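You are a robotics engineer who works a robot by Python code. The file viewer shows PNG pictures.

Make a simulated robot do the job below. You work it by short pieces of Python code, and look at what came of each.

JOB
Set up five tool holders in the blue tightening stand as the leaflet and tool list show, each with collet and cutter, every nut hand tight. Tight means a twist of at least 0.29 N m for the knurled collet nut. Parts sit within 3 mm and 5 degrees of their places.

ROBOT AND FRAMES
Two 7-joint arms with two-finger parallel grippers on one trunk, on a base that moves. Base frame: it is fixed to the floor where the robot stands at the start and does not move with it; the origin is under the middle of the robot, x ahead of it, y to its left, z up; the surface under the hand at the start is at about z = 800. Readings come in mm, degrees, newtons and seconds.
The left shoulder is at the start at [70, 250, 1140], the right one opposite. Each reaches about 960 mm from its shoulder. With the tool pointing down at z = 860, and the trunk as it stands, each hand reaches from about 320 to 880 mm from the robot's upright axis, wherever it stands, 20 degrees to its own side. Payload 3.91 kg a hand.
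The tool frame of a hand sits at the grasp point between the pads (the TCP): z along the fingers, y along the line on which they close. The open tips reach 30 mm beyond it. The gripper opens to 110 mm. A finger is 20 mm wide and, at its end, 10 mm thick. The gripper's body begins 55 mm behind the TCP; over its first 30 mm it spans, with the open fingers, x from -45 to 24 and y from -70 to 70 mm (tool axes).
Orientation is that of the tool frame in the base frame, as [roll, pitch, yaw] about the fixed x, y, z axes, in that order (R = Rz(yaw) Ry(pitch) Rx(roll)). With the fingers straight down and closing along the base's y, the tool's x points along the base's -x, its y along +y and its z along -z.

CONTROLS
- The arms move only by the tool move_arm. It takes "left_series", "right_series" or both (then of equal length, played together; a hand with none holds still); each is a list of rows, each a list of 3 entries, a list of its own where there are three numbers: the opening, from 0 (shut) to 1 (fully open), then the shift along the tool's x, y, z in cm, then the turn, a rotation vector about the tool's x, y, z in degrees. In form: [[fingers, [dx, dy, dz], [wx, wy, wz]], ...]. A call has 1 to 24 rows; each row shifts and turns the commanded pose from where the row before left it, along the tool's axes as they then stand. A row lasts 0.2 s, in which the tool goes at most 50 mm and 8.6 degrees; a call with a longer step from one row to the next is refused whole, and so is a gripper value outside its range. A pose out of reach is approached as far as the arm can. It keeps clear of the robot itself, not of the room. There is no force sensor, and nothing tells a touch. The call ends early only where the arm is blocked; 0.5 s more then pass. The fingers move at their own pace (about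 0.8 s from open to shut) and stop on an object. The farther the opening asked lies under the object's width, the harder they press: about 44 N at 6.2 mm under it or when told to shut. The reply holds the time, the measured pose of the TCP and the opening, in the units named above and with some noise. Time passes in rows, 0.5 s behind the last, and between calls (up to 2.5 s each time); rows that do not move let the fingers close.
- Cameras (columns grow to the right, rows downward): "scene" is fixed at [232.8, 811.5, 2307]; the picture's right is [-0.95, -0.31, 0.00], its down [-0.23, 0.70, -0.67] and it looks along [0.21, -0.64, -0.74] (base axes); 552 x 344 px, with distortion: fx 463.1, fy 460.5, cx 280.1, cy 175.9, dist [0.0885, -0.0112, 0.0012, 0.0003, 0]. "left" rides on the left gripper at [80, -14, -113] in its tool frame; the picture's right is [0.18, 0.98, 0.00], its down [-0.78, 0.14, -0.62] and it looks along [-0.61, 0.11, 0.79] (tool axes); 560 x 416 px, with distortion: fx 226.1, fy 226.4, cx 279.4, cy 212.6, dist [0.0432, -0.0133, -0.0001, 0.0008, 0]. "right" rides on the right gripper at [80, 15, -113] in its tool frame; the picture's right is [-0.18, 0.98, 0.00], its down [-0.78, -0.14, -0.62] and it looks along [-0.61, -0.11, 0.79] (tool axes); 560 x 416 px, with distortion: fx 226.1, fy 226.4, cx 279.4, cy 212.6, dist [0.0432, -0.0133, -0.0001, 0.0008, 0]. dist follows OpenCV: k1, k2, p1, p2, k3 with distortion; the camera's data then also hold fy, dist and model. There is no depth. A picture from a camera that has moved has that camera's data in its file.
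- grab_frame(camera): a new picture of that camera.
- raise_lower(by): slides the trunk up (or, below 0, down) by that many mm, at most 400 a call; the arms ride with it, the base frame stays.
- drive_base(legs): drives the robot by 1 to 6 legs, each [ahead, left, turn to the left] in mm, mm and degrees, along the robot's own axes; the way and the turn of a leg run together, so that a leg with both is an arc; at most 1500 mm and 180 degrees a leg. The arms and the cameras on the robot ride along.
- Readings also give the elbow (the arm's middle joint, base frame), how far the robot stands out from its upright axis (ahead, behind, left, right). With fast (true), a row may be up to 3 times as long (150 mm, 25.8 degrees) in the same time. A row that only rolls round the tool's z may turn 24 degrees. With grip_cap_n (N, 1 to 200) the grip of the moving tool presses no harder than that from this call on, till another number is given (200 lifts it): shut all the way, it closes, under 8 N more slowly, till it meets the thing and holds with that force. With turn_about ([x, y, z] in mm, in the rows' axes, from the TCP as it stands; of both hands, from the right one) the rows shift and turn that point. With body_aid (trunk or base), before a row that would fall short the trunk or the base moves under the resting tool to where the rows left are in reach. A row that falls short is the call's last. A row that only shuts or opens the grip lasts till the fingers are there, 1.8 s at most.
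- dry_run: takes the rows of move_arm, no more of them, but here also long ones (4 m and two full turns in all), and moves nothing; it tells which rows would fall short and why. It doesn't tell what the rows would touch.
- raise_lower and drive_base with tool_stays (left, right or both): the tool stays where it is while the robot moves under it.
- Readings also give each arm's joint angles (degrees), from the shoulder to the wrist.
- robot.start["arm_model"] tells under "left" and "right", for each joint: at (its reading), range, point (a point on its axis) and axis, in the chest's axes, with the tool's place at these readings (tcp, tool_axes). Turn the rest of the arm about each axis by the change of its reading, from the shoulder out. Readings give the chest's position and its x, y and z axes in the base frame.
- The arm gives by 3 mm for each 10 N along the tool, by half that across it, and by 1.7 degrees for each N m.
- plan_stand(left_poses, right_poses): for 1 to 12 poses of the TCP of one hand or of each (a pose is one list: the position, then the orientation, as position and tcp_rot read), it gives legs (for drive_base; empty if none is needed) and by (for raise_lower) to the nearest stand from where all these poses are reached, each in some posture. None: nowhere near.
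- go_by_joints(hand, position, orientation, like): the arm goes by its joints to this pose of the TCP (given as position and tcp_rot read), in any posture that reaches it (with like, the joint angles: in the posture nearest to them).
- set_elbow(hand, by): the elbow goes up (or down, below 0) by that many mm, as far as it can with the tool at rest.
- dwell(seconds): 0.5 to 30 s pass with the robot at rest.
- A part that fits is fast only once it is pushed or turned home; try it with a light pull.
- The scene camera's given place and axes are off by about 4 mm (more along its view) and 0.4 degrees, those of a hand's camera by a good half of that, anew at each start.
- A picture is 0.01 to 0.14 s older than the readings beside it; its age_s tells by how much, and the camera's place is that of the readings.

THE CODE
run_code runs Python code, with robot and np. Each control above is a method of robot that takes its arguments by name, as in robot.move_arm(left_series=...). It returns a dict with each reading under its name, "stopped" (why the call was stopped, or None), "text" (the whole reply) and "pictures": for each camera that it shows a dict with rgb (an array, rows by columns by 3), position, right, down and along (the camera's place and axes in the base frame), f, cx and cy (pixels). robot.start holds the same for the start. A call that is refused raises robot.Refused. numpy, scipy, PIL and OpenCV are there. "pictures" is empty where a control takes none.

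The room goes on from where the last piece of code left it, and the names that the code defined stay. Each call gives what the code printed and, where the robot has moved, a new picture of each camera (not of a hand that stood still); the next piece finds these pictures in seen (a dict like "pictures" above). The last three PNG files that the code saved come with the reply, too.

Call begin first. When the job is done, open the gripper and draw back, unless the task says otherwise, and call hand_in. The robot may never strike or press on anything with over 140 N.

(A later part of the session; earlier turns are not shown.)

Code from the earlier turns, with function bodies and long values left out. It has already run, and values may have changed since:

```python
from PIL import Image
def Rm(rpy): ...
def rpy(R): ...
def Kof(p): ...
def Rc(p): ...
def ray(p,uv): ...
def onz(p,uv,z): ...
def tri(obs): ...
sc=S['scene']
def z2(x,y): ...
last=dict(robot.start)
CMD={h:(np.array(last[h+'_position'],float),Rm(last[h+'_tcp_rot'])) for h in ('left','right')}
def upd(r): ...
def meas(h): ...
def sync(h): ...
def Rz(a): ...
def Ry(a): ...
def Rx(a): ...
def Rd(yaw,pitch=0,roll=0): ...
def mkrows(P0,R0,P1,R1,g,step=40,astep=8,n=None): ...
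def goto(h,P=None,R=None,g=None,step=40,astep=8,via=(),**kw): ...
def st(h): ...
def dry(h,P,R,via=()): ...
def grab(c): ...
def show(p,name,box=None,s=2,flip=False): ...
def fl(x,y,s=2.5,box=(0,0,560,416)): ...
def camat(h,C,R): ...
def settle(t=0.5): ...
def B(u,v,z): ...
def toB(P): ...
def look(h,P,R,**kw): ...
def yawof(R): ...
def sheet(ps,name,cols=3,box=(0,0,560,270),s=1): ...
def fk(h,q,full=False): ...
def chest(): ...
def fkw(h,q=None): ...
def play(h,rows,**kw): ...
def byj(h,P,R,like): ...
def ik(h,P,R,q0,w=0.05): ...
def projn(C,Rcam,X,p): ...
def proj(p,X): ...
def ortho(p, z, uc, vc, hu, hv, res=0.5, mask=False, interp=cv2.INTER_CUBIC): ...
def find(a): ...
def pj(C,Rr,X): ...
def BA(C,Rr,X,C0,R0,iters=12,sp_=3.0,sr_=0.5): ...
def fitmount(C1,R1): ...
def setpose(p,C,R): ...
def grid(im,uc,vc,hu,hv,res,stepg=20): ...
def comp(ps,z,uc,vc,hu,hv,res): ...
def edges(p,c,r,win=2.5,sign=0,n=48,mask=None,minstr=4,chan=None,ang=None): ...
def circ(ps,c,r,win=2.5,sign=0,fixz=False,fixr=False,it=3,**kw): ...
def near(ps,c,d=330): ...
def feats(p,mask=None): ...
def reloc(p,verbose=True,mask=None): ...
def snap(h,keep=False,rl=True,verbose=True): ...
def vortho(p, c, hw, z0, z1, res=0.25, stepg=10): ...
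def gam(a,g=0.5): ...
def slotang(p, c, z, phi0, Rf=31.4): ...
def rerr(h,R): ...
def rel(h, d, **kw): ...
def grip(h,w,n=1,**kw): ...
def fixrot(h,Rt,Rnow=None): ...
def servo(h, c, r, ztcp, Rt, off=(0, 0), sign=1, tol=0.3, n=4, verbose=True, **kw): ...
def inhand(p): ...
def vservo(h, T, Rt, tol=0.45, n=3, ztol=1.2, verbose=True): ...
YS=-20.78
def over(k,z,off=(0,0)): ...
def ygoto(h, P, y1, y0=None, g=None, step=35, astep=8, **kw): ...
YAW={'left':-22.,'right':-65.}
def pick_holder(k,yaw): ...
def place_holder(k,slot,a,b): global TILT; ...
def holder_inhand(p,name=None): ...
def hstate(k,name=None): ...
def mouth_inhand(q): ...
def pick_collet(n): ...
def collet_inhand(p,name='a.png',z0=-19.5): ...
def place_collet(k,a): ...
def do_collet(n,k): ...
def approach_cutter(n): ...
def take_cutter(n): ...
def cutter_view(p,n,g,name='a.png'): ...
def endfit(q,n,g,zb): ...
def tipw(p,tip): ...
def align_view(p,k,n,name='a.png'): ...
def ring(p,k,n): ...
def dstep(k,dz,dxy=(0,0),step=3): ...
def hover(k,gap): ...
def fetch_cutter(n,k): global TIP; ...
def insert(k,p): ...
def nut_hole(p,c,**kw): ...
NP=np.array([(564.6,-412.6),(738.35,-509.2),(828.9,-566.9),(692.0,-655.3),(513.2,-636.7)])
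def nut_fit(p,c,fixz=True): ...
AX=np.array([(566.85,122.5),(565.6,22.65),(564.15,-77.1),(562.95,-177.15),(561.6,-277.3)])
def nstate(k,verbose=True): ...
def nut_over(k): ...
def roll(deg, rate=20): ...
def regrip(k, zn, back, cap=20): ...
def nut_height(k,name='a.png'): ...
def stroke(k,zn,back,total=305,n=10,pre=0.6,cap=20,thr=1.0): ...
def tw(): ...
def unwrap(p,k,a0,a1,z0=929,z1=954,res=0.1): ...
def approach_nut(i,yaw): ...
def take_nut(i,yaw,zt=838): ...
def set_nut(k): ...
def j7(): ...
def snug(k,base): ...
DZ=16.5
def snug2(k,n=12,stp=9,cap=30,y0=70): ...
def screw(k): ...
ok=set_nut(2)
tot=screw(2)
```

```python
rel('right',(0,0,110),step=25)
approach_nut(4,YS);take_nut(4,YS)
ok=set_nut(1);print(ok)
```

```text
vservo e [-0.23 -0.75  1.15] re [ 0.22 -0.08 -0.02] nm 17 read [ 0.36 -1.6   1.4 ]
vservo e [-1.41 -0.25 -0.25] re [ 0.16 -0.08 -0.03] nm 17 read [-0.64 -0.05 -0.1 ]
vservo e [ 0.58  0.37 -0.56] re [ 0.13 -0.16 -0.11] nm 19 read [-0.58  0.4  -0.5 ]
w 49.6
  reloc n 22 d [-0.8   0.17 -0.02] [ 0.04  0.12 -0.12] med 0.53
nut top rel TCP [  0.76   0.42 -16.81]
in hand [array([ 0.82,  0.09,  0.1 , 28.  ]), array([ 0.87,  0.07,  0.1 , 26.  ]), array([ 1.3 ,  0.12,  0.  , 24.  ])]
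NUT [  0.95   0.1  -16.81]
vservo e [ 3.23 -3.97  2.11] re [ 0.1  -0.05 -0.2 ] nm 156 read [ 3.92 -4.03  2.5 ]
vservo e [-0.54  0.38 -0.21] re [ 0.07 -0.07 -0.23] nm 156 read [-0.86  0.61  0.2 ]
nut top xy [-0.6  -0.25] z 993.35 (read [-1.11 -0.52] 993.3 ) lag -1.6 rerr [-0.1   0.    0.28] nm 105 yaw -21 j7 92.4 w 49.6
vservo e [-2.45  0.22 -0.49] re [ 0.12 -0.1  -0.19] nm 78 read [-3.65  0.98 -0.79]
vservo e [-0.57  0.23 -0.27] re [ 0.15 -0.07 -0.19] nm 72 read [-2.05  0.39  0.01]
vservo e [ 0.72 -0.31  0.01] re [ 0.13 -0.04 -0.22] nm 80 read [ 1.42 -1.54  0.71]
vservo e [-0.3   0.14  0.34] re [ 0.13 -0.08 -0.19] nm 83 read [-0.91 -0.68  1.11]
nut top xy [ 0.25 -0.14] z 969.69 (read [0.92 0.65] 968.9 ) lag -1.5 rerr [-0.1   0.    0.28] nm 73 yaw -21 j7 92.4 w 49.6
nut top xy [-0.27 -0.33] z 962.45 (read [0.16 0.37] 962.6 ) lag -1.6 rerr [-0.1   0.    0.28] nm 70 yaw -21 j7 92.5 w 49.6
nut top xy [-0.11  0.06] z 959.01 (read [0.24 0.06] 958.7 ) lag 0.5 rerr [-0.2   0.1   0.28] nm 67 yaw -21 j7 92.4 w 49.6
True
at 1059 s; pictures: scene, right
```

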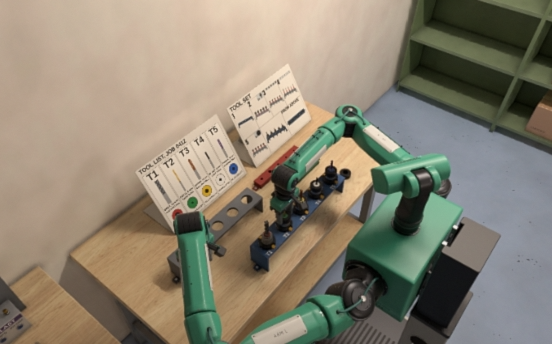

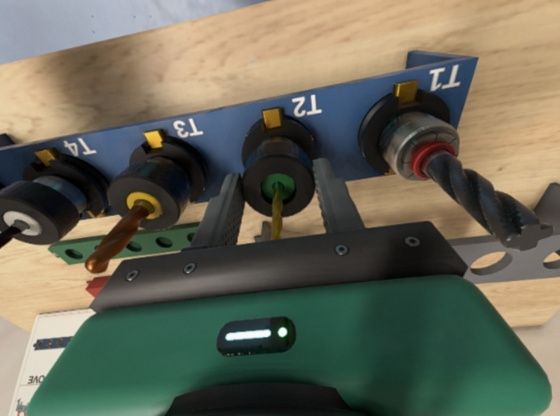

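```python
DZ=17
tot=screw(1);print(tot)
if tot and tot>1300: snug2(1);p=nut_height(1)
```

```text
first turn 58 0.38 0.58
nut top xy [-0.04 -0.2 ] z 958.09 (read [ 0.5  -0.97] 957.6 ) lag -0.5 rerr [-0.14  0.03  0.58] nm 47 yaw -78 j7 149.6 w 49.6
regrip err [0.14 0.5  0.35] nm 170
stroke 0 total 362 base 0.38 lag [ 0.01  0.15 -0.02] w [49.7, 49.7, 49.4]
regrip err [ 0.04 -0.05  0.58] nm 178
stroke 1 total 666 base 0.01 lag [0.11 0.15 0.08] w [49.3, 49.3, 49.3]
regrip err [-0.25  0.13  0.5 ] nm 166
stroke 2 total 970 base 0.11 lag [ 0.41  0.15 -0.12] w [49.3, 49.3, 49.3]
regrip err [-0.53  0.33  0.22] nm 171
stroke 3 total 1274 base 0.15 lag [ 0.01 -0.05  0.08] w [49.3, 49.3, 49.3]
regrip err [ 0.15  0.46 -0.08] nm 170
stroke 4 total 1578 base 0.11 lag [ 0.28  0.08  0.08 -0.02  0.08  0.58  0.68  0.28  0.18  0.18] w [49.4, 49.4, 49.4, 49.4, 49.4, 49.4, 49.6, 49.6, 49.7, 49.7]
regrip err [-0.31 -0.61 -0.17] nm 184
stroke 5 total 1669 base 0.1 lag [0.38 0.88 1.08] w [49.6, 49.6, 49.6]
1668.800000000001
regrip err [-0.73 -0.34 -0.11] nm 128
snug: free 0.29 lag [0.89 0.69 1.39 1.49 0.99 0.59 1.19 1.09 0.59 0.99 0.69 1.09] 
 w [49.7 49.5 48.9 49.2 49.7 49.1 49.6 49.7 49.8 50.1 49.3 49.6] 
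 N m [0.35 0.24 0.65 0.71 0.41 0.18 0.53 0.47 0.18 0.41 0.24 0.47]
free after -0.01991272338358771
953 [[0.03, 0.21, 27], [1.05, -0.48, 26], [-0.48, 0.7, 23]]
955 [[-1.6, 0.5, 28], [0.05, -0.16, 26], [-1.08, 0.83, 24]]
957 [None, [-0.95, 0.09, 26], [-1.55, 1.0, 24]]
at 1161 s; pictures: scene, right, a.png
```

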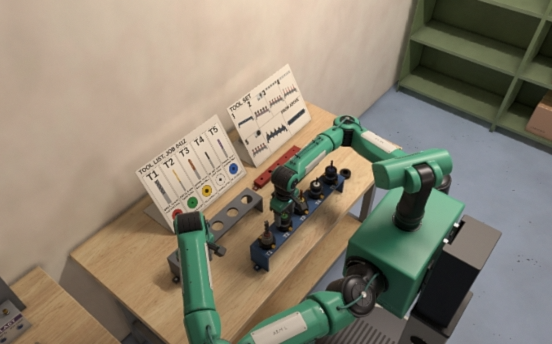

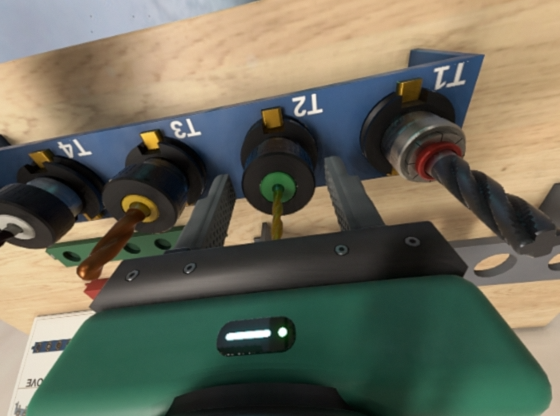

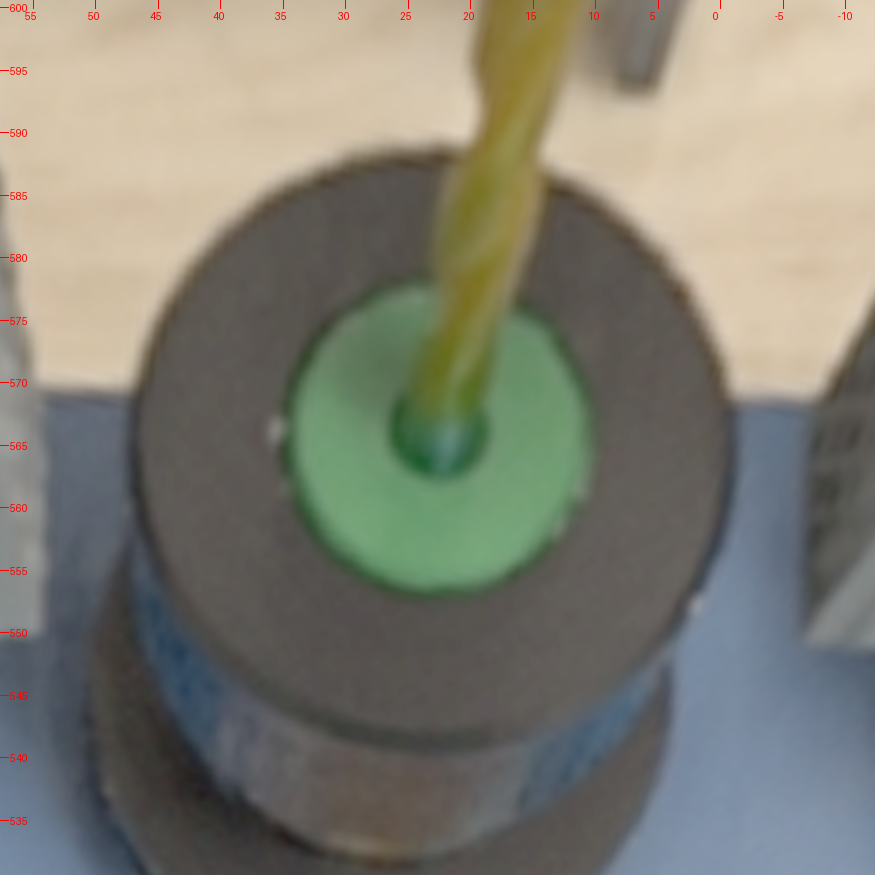

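```python
rel('right',(0,0,115),step=25)
goto('right',B(600,-400,1085),g=72/110)
ygoto('right',B(*NP[0],1075),YS+90)
approach_nut(0,YS+90);take_nut(0,YS+90)
ok=set_nut(0);print(ok)
```

```text
vservo e [ 4.   -3.65  2.82] re [ 0.26 -0.15  0.06] nm 54 read [ 3.83 -4.59  2.3 ]
vservo e [-1.13 -0.08 -0.66] re [ 0.25 -0.24  0.15] nm 50 read [-1.88 -0.6  -1.5 ]
vservo e [-0.27  1.99 -1.11] re [ 0.2  -0.16  0.01] nm 31 read [-0.3   1.78 -0.9 ]
vservo e [-1.1  -0.63  0.12] re [ 0.22 -0.19  0.11] nm 26 read [-0.23 -0.74  0.6 ]
vservo e [ 0.38  0.34 -0.38] re [ 0.2  -0.19  0.05] nm 39 read [0.21 0.69 0.1 ]
w 48.9
  reloc n 38 d [0.16 0.42 0.25] [-0.02 -0.    0.14] med 0.98
nut top rel TCP [  0.14   0.55 -16.62]
in hand [array([-0.66,  0.27,  0.1 , 28.  ]), array([-0.38,  0.23,  0.1 , 26.  ]), array([ 0.17,  0.12,  0.01, 24.  ])]
NUT [ -0.31   0.1  -16.62]
vservo e [ 4.   -1.54  2.37] re [ 0.04 -0.06 -0.04] nm 187 read [ 2.69 -0.9   2.5 ]
vservo e [-0.17 -0.48 -1.18] re [ 0.03 -0.07 -0.04] nm 240 read [-0.56 -0.16 -1.1 ]
nut top xy [ 0.08 -0.58] z 992.92 (read [ 0.43 -2.05] 993.7 ) lag 0.1 rerr [-0.1  -0.1  -0.02] nm 130 yaw -21 j7 94.1 w 48.8
vservo e [-0.82  0.46  0.01] re [ 0.05  0.04 -0.08] nm 111 read [-0.11  0.64  0.02]
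vservo e [-0.4   0.66  0.42] re [ 0.05  0.01 -0.07] nm 129 read [ 0.07 -0.15  1.12]
vservo e [ 0.44 -0.46  0.22] re [ 0.07  0.01 -0.07] nm 108 read [-0.44  0.09  0.92]
vservo e [ 0.19 -0.89  0.56] re [ 0.08  0.02 -0.07] nm 123 read [ 0.29 -1.34  1.32]
vservo e [0.06 0.25 0.11] re [ 0.05  0.04 -0.07] nm 107 read [-0.29  0.26  1.02]
nut top xy [-0.08 -0.23] z 969.93 (read [ 0.32 -0.28] 969.0 ) lag -2.1 rerr [-0.1  -0.1  -0.02] nm 109 yaw -21 j7 94.3 w 48.8
nut top xy [-1.03 -0.54] z 962.44 (read [-0.39 -0.94] 962.2 ) lag -2.3 rerr [-0.   -0.1  -0.02] nm 98 yaw -21 j7 94.6 w 48.8
nut top xy [-0.74  0.13] z 959.88 (read [-0.12 -0.55] 959.6 ) lag 0.9 rerr [-0.1  -0.1  -0.02] nm 98 yaw -21 j7 94.3 w 48.8
True
at 1203 s; pictures: scene, right
```

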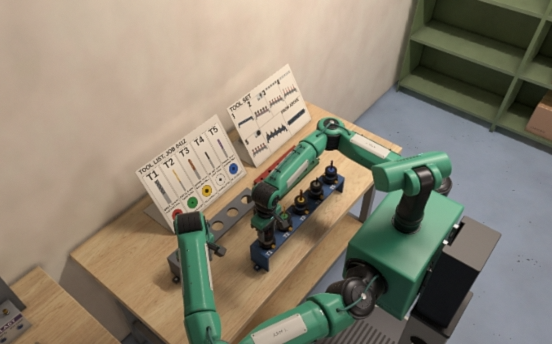

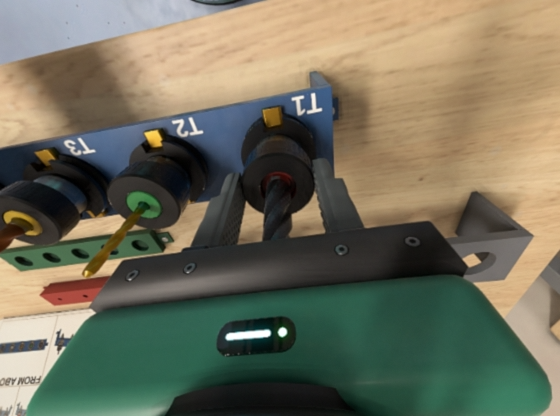

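```python
DZ=17.5
rel('right',(0.5,0,0))
tot=screw(0);print(tot)
if tot and tot>1300: snug2(0);p=nut_height(0)
```

```text
first turn 56 0.33 -0.12
nut top xy [-0.15  0.64] z 959.38 (read [0.3  0.24] 958.7 ) lag 0.2 rerr [ 0.    0.36 -0.12] nm 59 yaw -76 j7 149.8 w 48.8
regrip err [0.44 0.7  0.37] nm 138
stroke 0 total 360 base 0.18 lag [-0.09 -0.05  0.08] w [49.5, 49.5, 49.5]
regrip err [-0.02  0.19 -0.05] nm 155
stroke 1 total 664 base 0.08 lag [ 0.21 -0.15 -0.02] w [49.1, 48.9, 48.9]
regrip err [-0.18 -0.17  0.59] nm 131
stroke 2 total 968 base 0.08 lag [-0.09  0.15  0.08] w [49.7, 49.7, 49.7]
regrip err [ 0.62  0.47 -0.08] nm 118
stroke 3 total 1272 base 0.08 lag [ 0.01 -0.25 -0.02] w [49.7, 49.7, 49.7]
regrip err [ 0.7  -0.55  0.31] nm 145
stroke 4 total 1485 base -0.02 lag [0.48 0.08 0.48 0.08 0.18 0.58 0.88] w [49.8, 49.8, 49.8, 49.8, 49.8, 49.8, 49.0]
1484.5000000000007
regrip err [ 0.88 -0.06 -0.49] nm 72
snug: free 0.29 lag [0.79 1.09 0.99 0.89 0.79 0.59 1.29 1.29 0.79 0.29 1.19 0.99] 
 w [49.2 49.6 49.3 49.4 49.7 49.3 49.  48.7 49.6 49.1 49.1 49.9] 
 N m [0.29 0.47 0.41 0.35 0.29 0.18 0.59 0.59 0.29 0.   0.53 0.41]
free after 0.28008712430766763
953 [[-0.36, 0.49, 22], [0.57, 0.42, 26], [-0.8, 1.16, 23]]
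955 [[-2.01, 0.75, 23], [-0.41, 0.71, 26], [-1.43, 1.38, 24]]
957 [[-1.89, -2.52, 20], [-1.41, 0.97, 26], [-2.07, 1.66, 24]]
at 1297 s; pictures: scene, right, a.png
```

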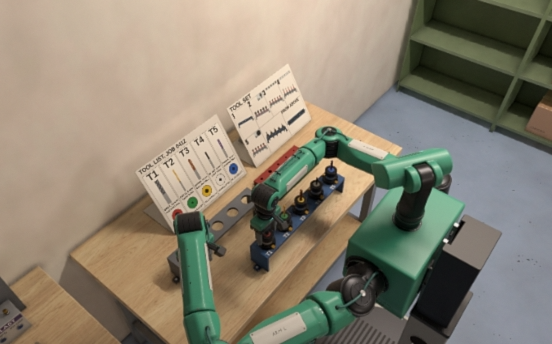

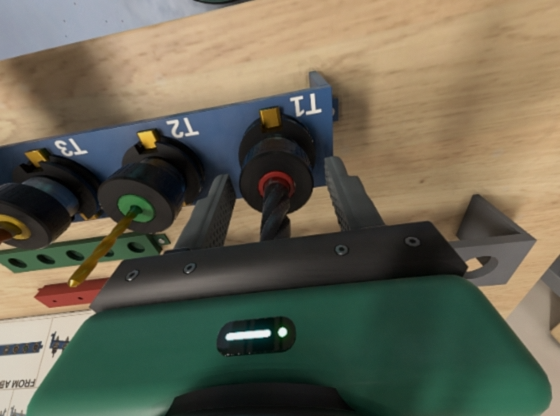

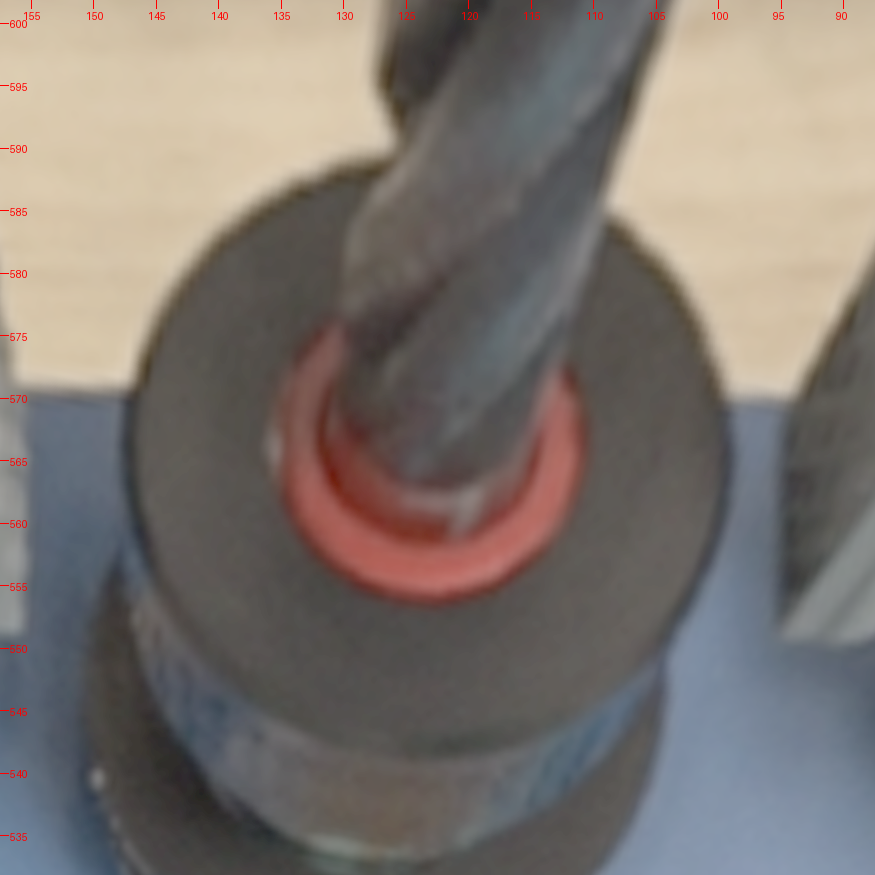

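```python
def final_snug(k):
    roll(YAW['right']-(YS+56),23);settle()
    regrip(k,953+DZ-16.5,0.01,200);b0=tw();L=[]
    for i in range(8):
        roll(7);L.append((tw(),last['right_grip_width']))
    L=np.array(L);grip('right',66);settle();roll(YAW['right']-YS);settle();b1=tw()
    print('T%d'%(k+1),'free',round(b0,2),round(b1,2),'w',L[:,1],'N m',((L[:,0]-max(b0,b1))/1.7).round(2))
for k in range(5):
    DZ=17.5 if k==0 else 16.5
    if k>0:
        P=toB(CMD['right'][0])
        goto('right',B(*AX[k],1070),Rd(YS),via=[(B(P[0],P[1],1070),None)],step=25);settle()
        vservo('right',np.r_[AX[k],1070],Rd(YS),tol=2,ztol=3,n=1,verbose=False)
        rel('right',(0,0,-85),step=20);settle()
        p=vservo('right',np.r_[AX[k],985],Rd(YS),tol=1.2,ztol=3,n=1,verbose=False)
        rel('right',np.r_[AX[k],953+DZ]-toB(p['Pv']),step=8);settle()
    final_snug(k)
```

```text
regrip err [-0.42  0.23  0.7 ] nm 92
T1 free 0.07 0.08 w [49.6 49.2 49.1 49.7 49.4 48.9 48.9 48.8] N m [0.7  0.76 0.99 0.7  0.82 0.35 1.17 1.17]
regrip err [-0.25  0.05 -0.31] nm 93
T2 free -0.03 0.28 w [48.4 48.4 48.4 48.4 48.4 49.6 49.6 48.9] N m [1.11 1.11 1.11 1.17 1.23 0.82 0.41 0.29]
regrip err [ 0.14 -0.32 -0.77] nm 56
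T3 free 0.11 -0.09 w [49.4 49.5 49.5 49.7 49.6 49.  49.  49. ] N m [0.88 0.76 0.88 0.71 0.82 0.47 1.12 1.12]
regrip err [ 0.07 -0.23  0.02] nm 54
T4 free 0.06 0.17 w [48.7 48.8 48.7 48.7 48.8 49.2 49.7 49.2] N m [0.99 1.11 1.29 1.23 0.93 0.41 0.7  0.64]
regrip err [-0.62 -0.32 -0.09] nm 101
T5 free 0.07 0.38 w [48.9 48.9 49.5 49.4 49.4 49.4 49.2 49. ] N m [0.35 0.82 0.7  0.64 0.64 0.41 0.23 0.88]
at 1393 s; pictures: scene, right
```

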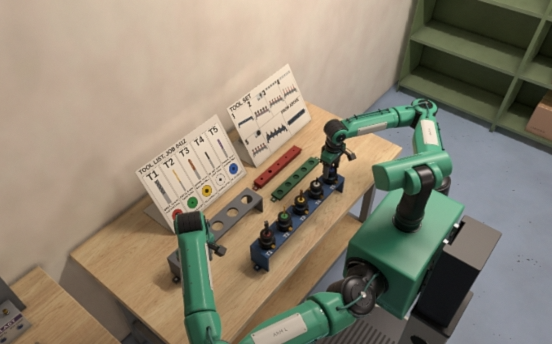

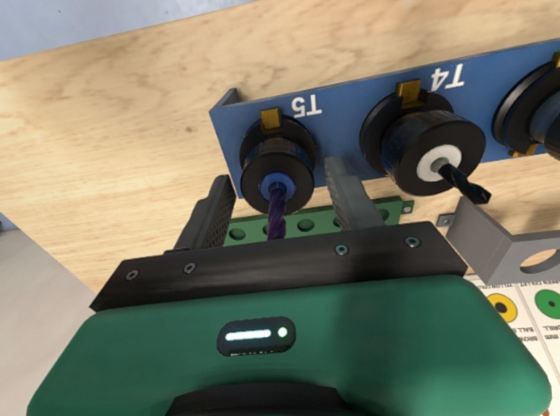

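```python
rel('right',(0,0,115),step=25)
ygoto('right',B(690,-200,1090),160,g=1.0)
R=Rd(160,22);F=[]
for v in (-230,-80,70):
    P=camat('right',B(800,v,1080),R);print(toB(P))
    dry('right',P,R);F.append(look('right',P,R))
sheet(F,'b.png',cols=1,s=2)
ims=[]
for k,j in zip(range(5),(2,2,1,0,0)):
    ims.append(vortho(F[j],AX[k],36,870,1035,0.22,10))
Image.fromarray(np.hstack(ims)).save('a.png')
```

```text
[ 683.49 -215.   1005.2 ]
every row is in reach
  reloc n 192 d [ 0.88  0.1  -0.9 ] [-0.03 -0.04  0.03] med 0.47
[ 683.49  -65.   1005.2 ]
every row is in reach
  reloc n 167 d [ 0.06  0.17 -0.33] [-0.06 -0.01  0.05] med 0.5
[ 683.49   85.   1005.2 ]
every row is in reach
  reloc n 237 d [ 0.81 -0.7   0.08] [-0.01 -0.04  0.01] med 0.45
at 1406 s; pictures: scene, right, b.png, a.png
```

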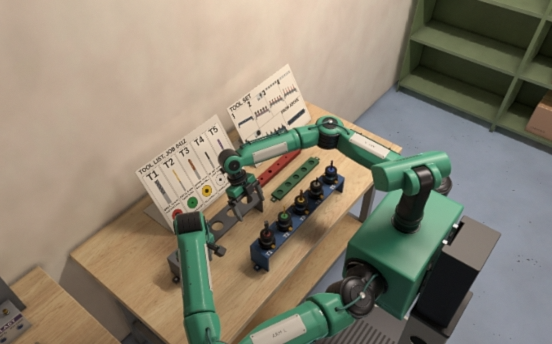

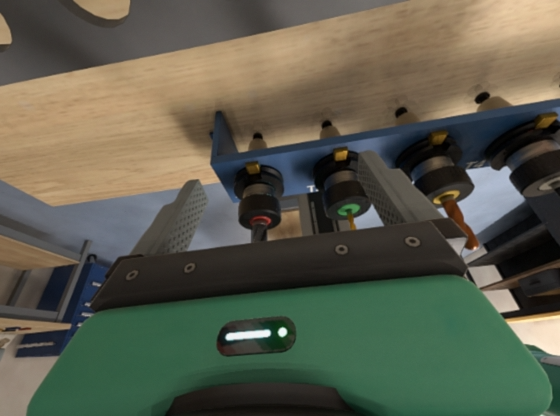

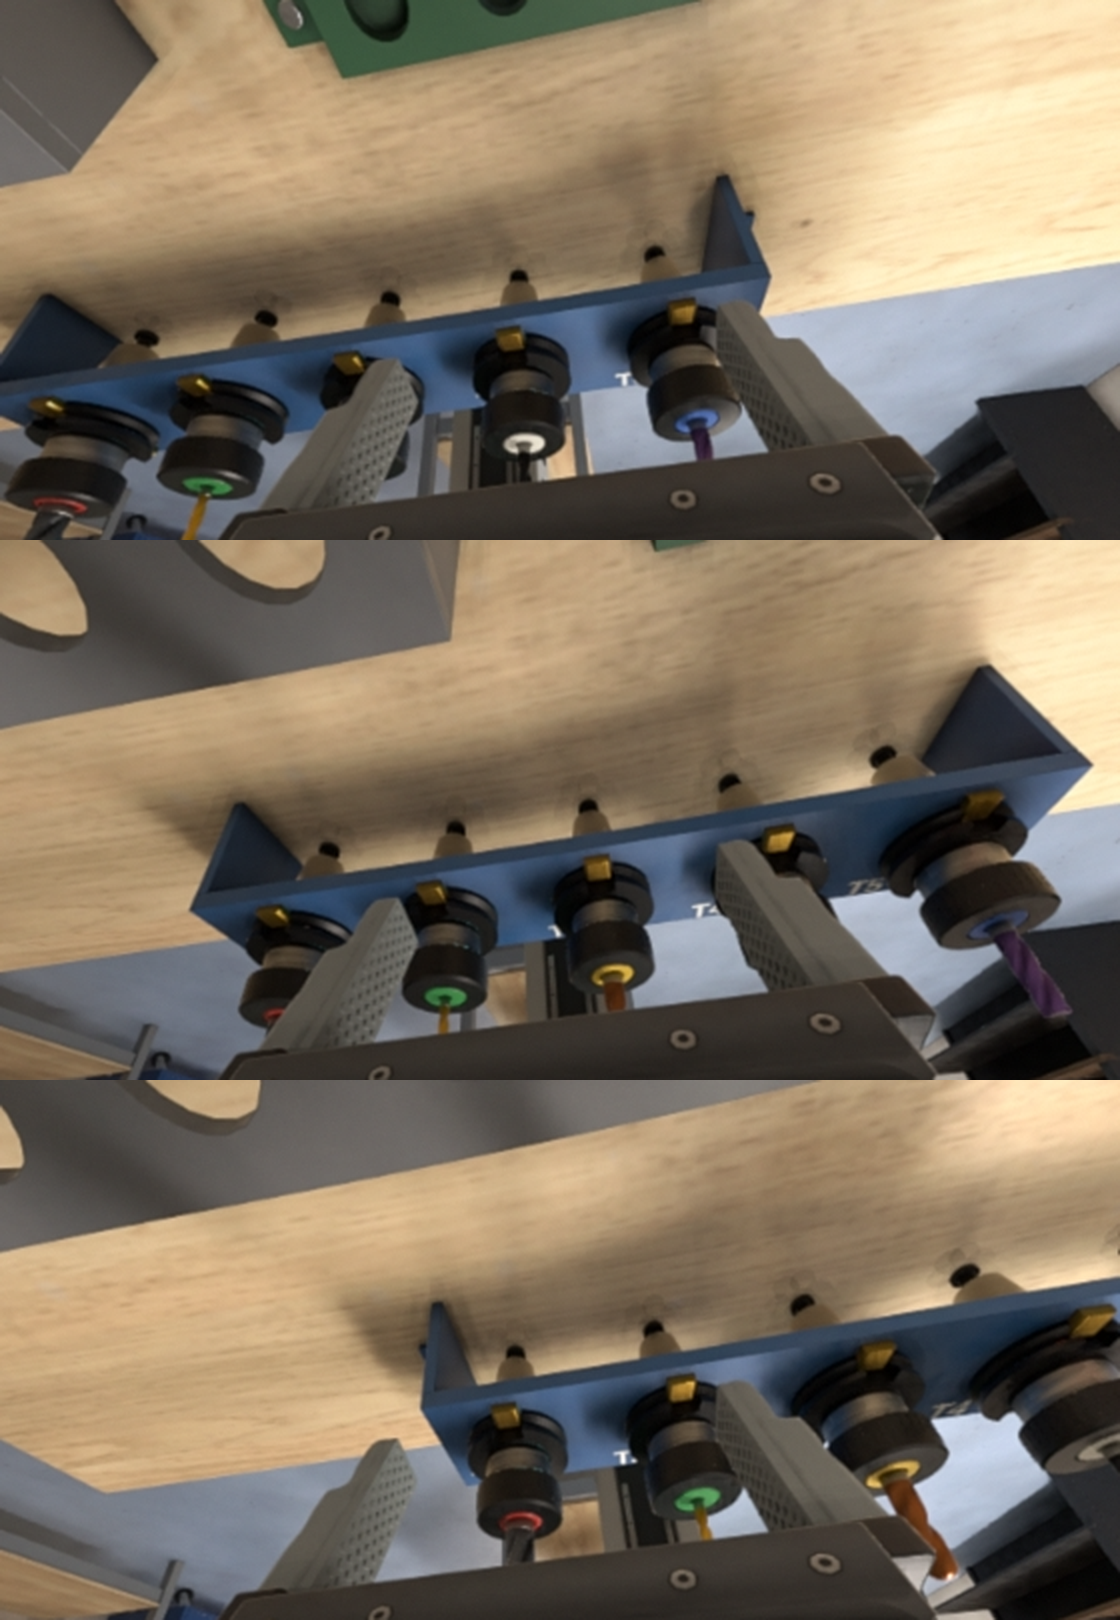

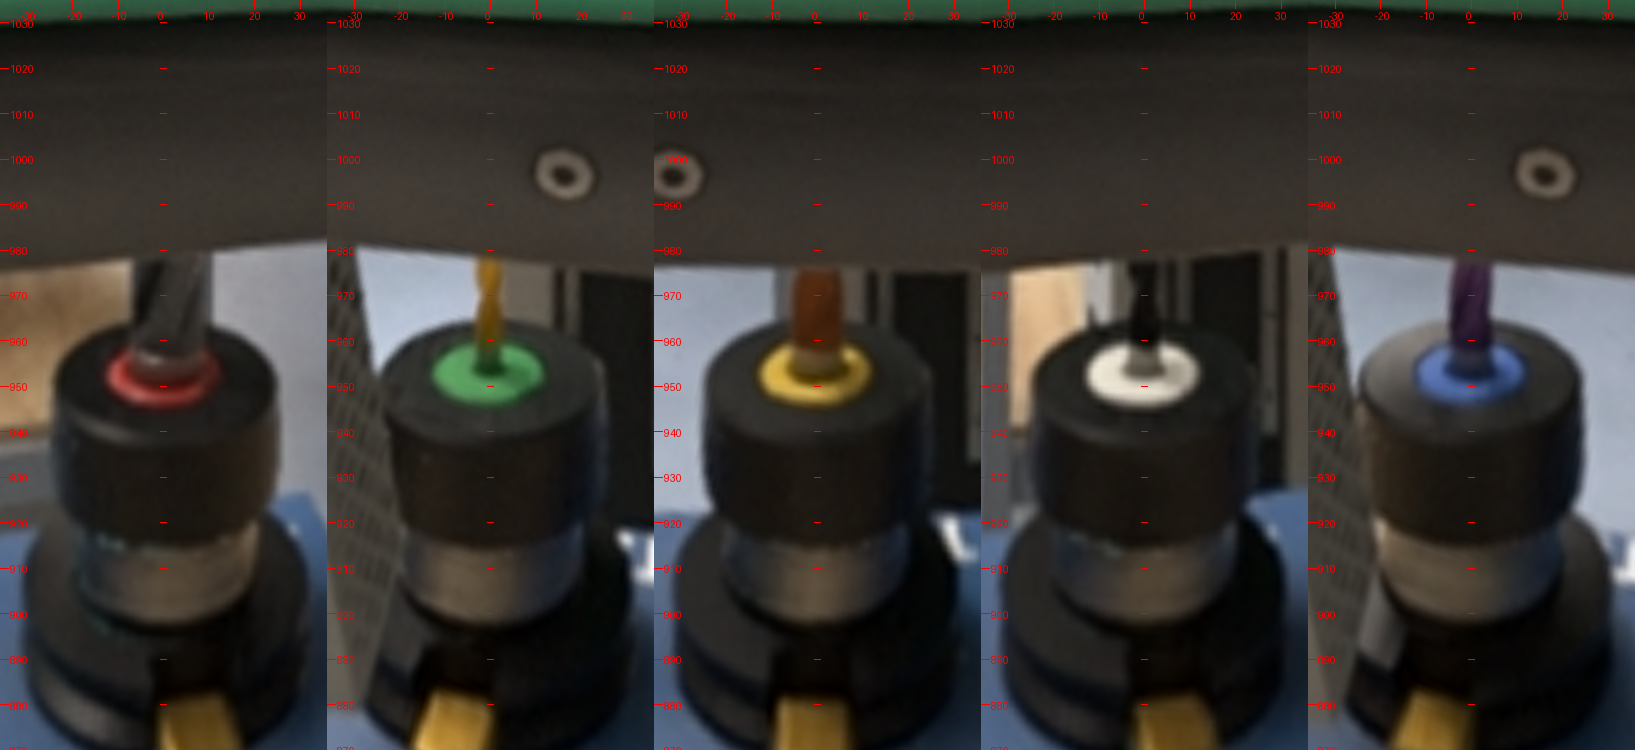

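```python
rel('right',(20,0,110))
goto('right',B(690,-60,1130),Rd(160));YAW['right']=160
ygoto('right',B(580,-80,1140),YS);settle()
pf=snap('right');show(pf,'a.png',box=(40,20,540,200),s=3,flip=True)
goto('right',B(540,-520,1150),g=1.0)
goto('left',B(560,420,1150),g=1.0);settle();st('left');st('right')
s2=grab('scene')
Image.fromarray(np.hstack([np.array(Image.fromarray(x['rgb']).crop((120,50,410,300)).resize((870,750),Image.LANCZOS)) for x in (sc,s2)])).save('b.png')
```

```text
reloc n 291 d [-0.02 -0.21  0.27] [-0.    0.06  0.01] med 0.3
left t 1420.0 P [ 668.9  206.9 1150.9] err [-0.98  3.76  0.9 ] rerr [-0.06  0.13  0.1 ] w 110.1 q [123.4, 73.6, -97.5, 110.6, -71.8, 109.5, -140.5]
right t 1420.0 P [ 326.  -669.2 1150.8] err [-3.58  4.13  0.8 ] rerr [-0.02  0.22  0.18] w 109.8 q [142.9, 82.3, -116.6, 105.8, 103.9, -113.0, 25.8]
at 1420 s; pictures: scene, right, left, a.png, b.png
```

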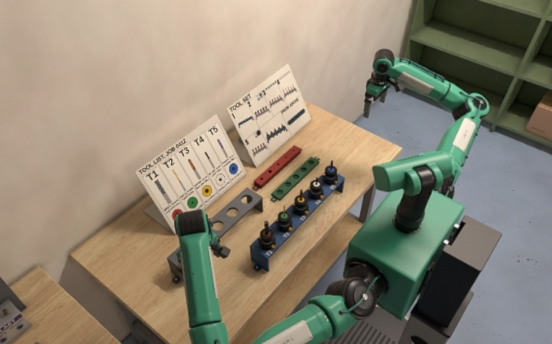

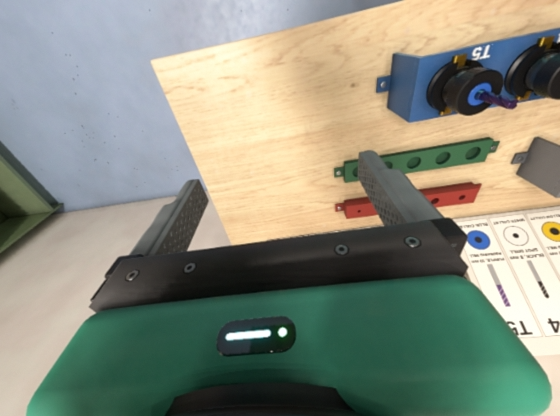

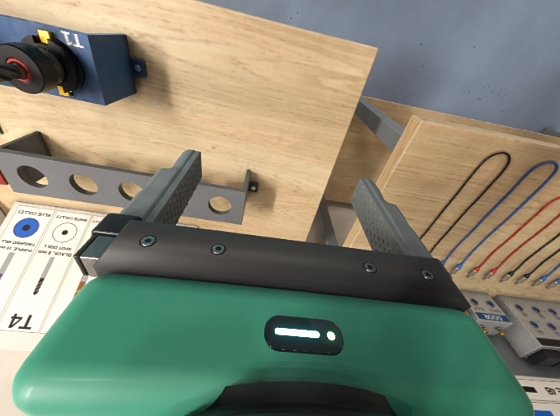

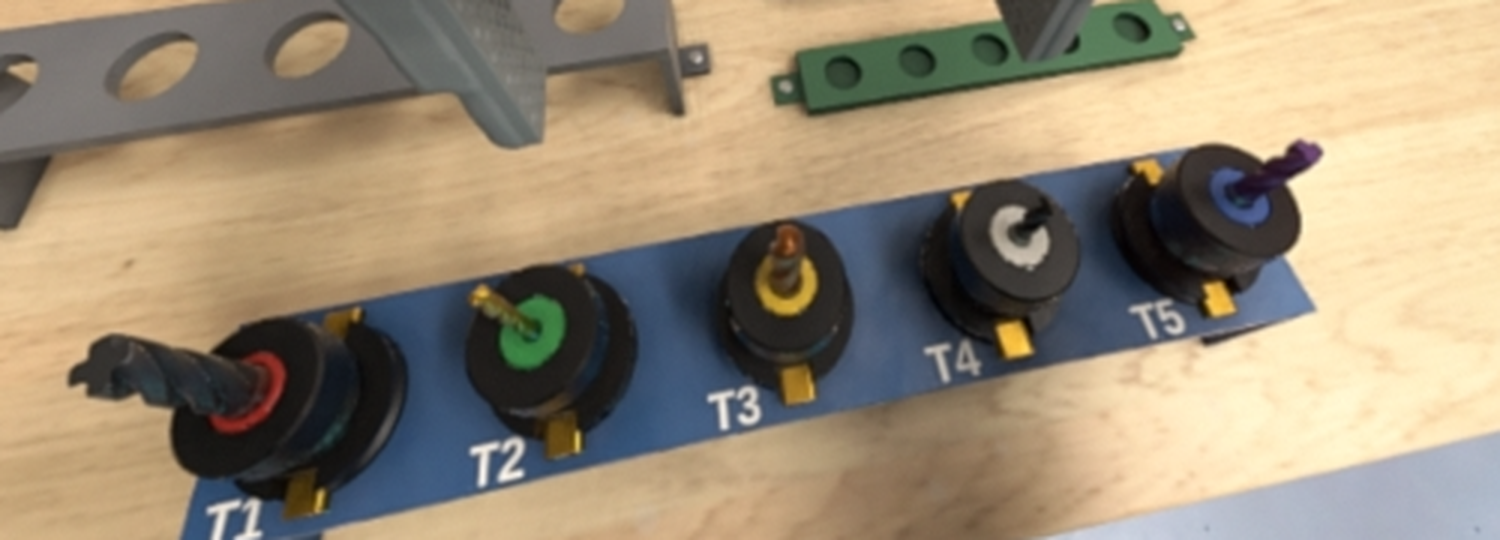

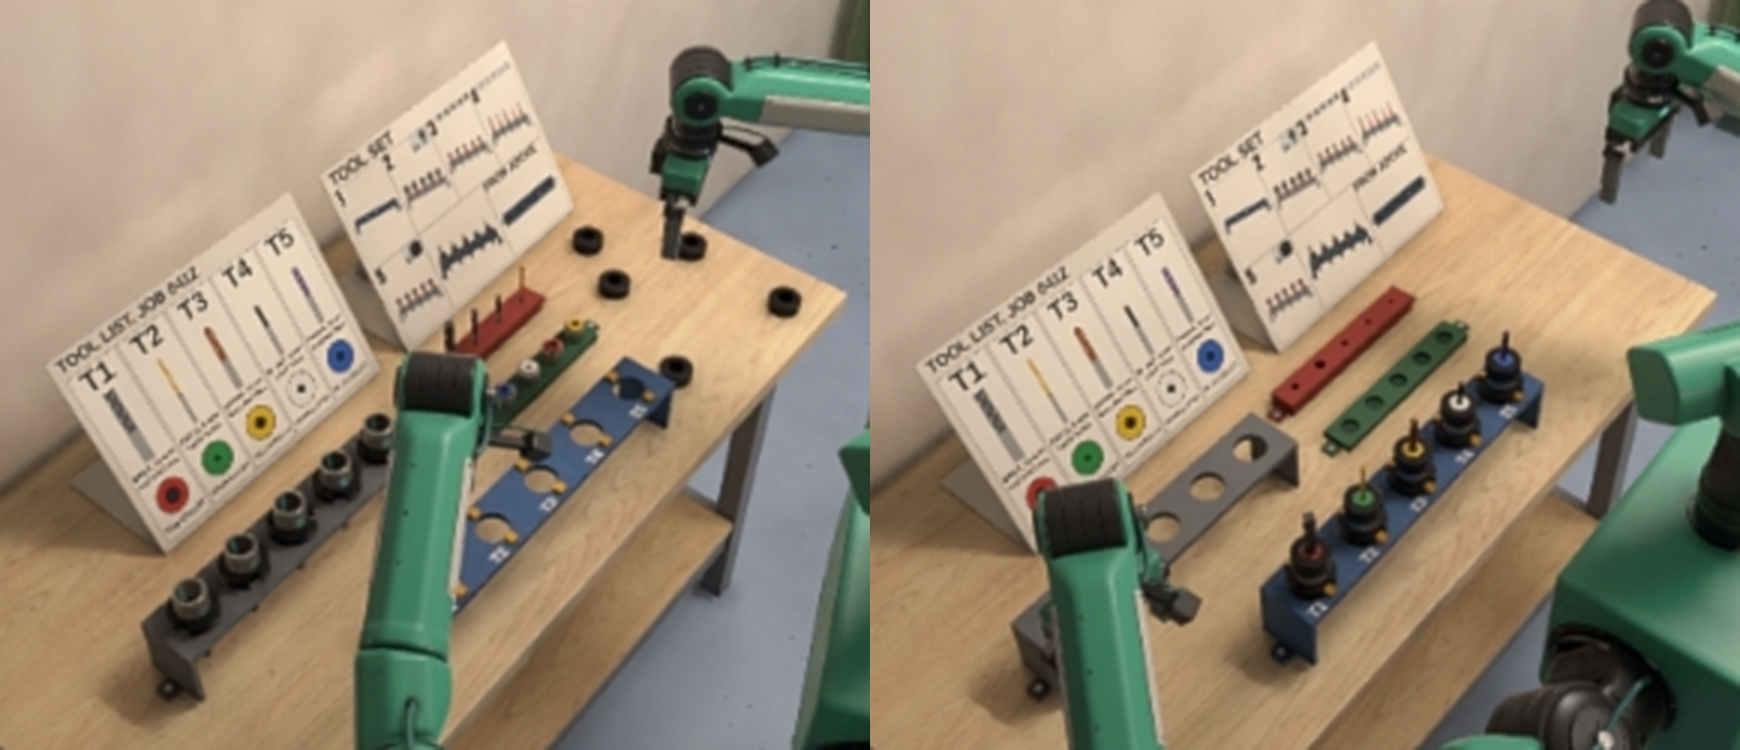

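Request:
hand_in()

```text
Handed in.
```

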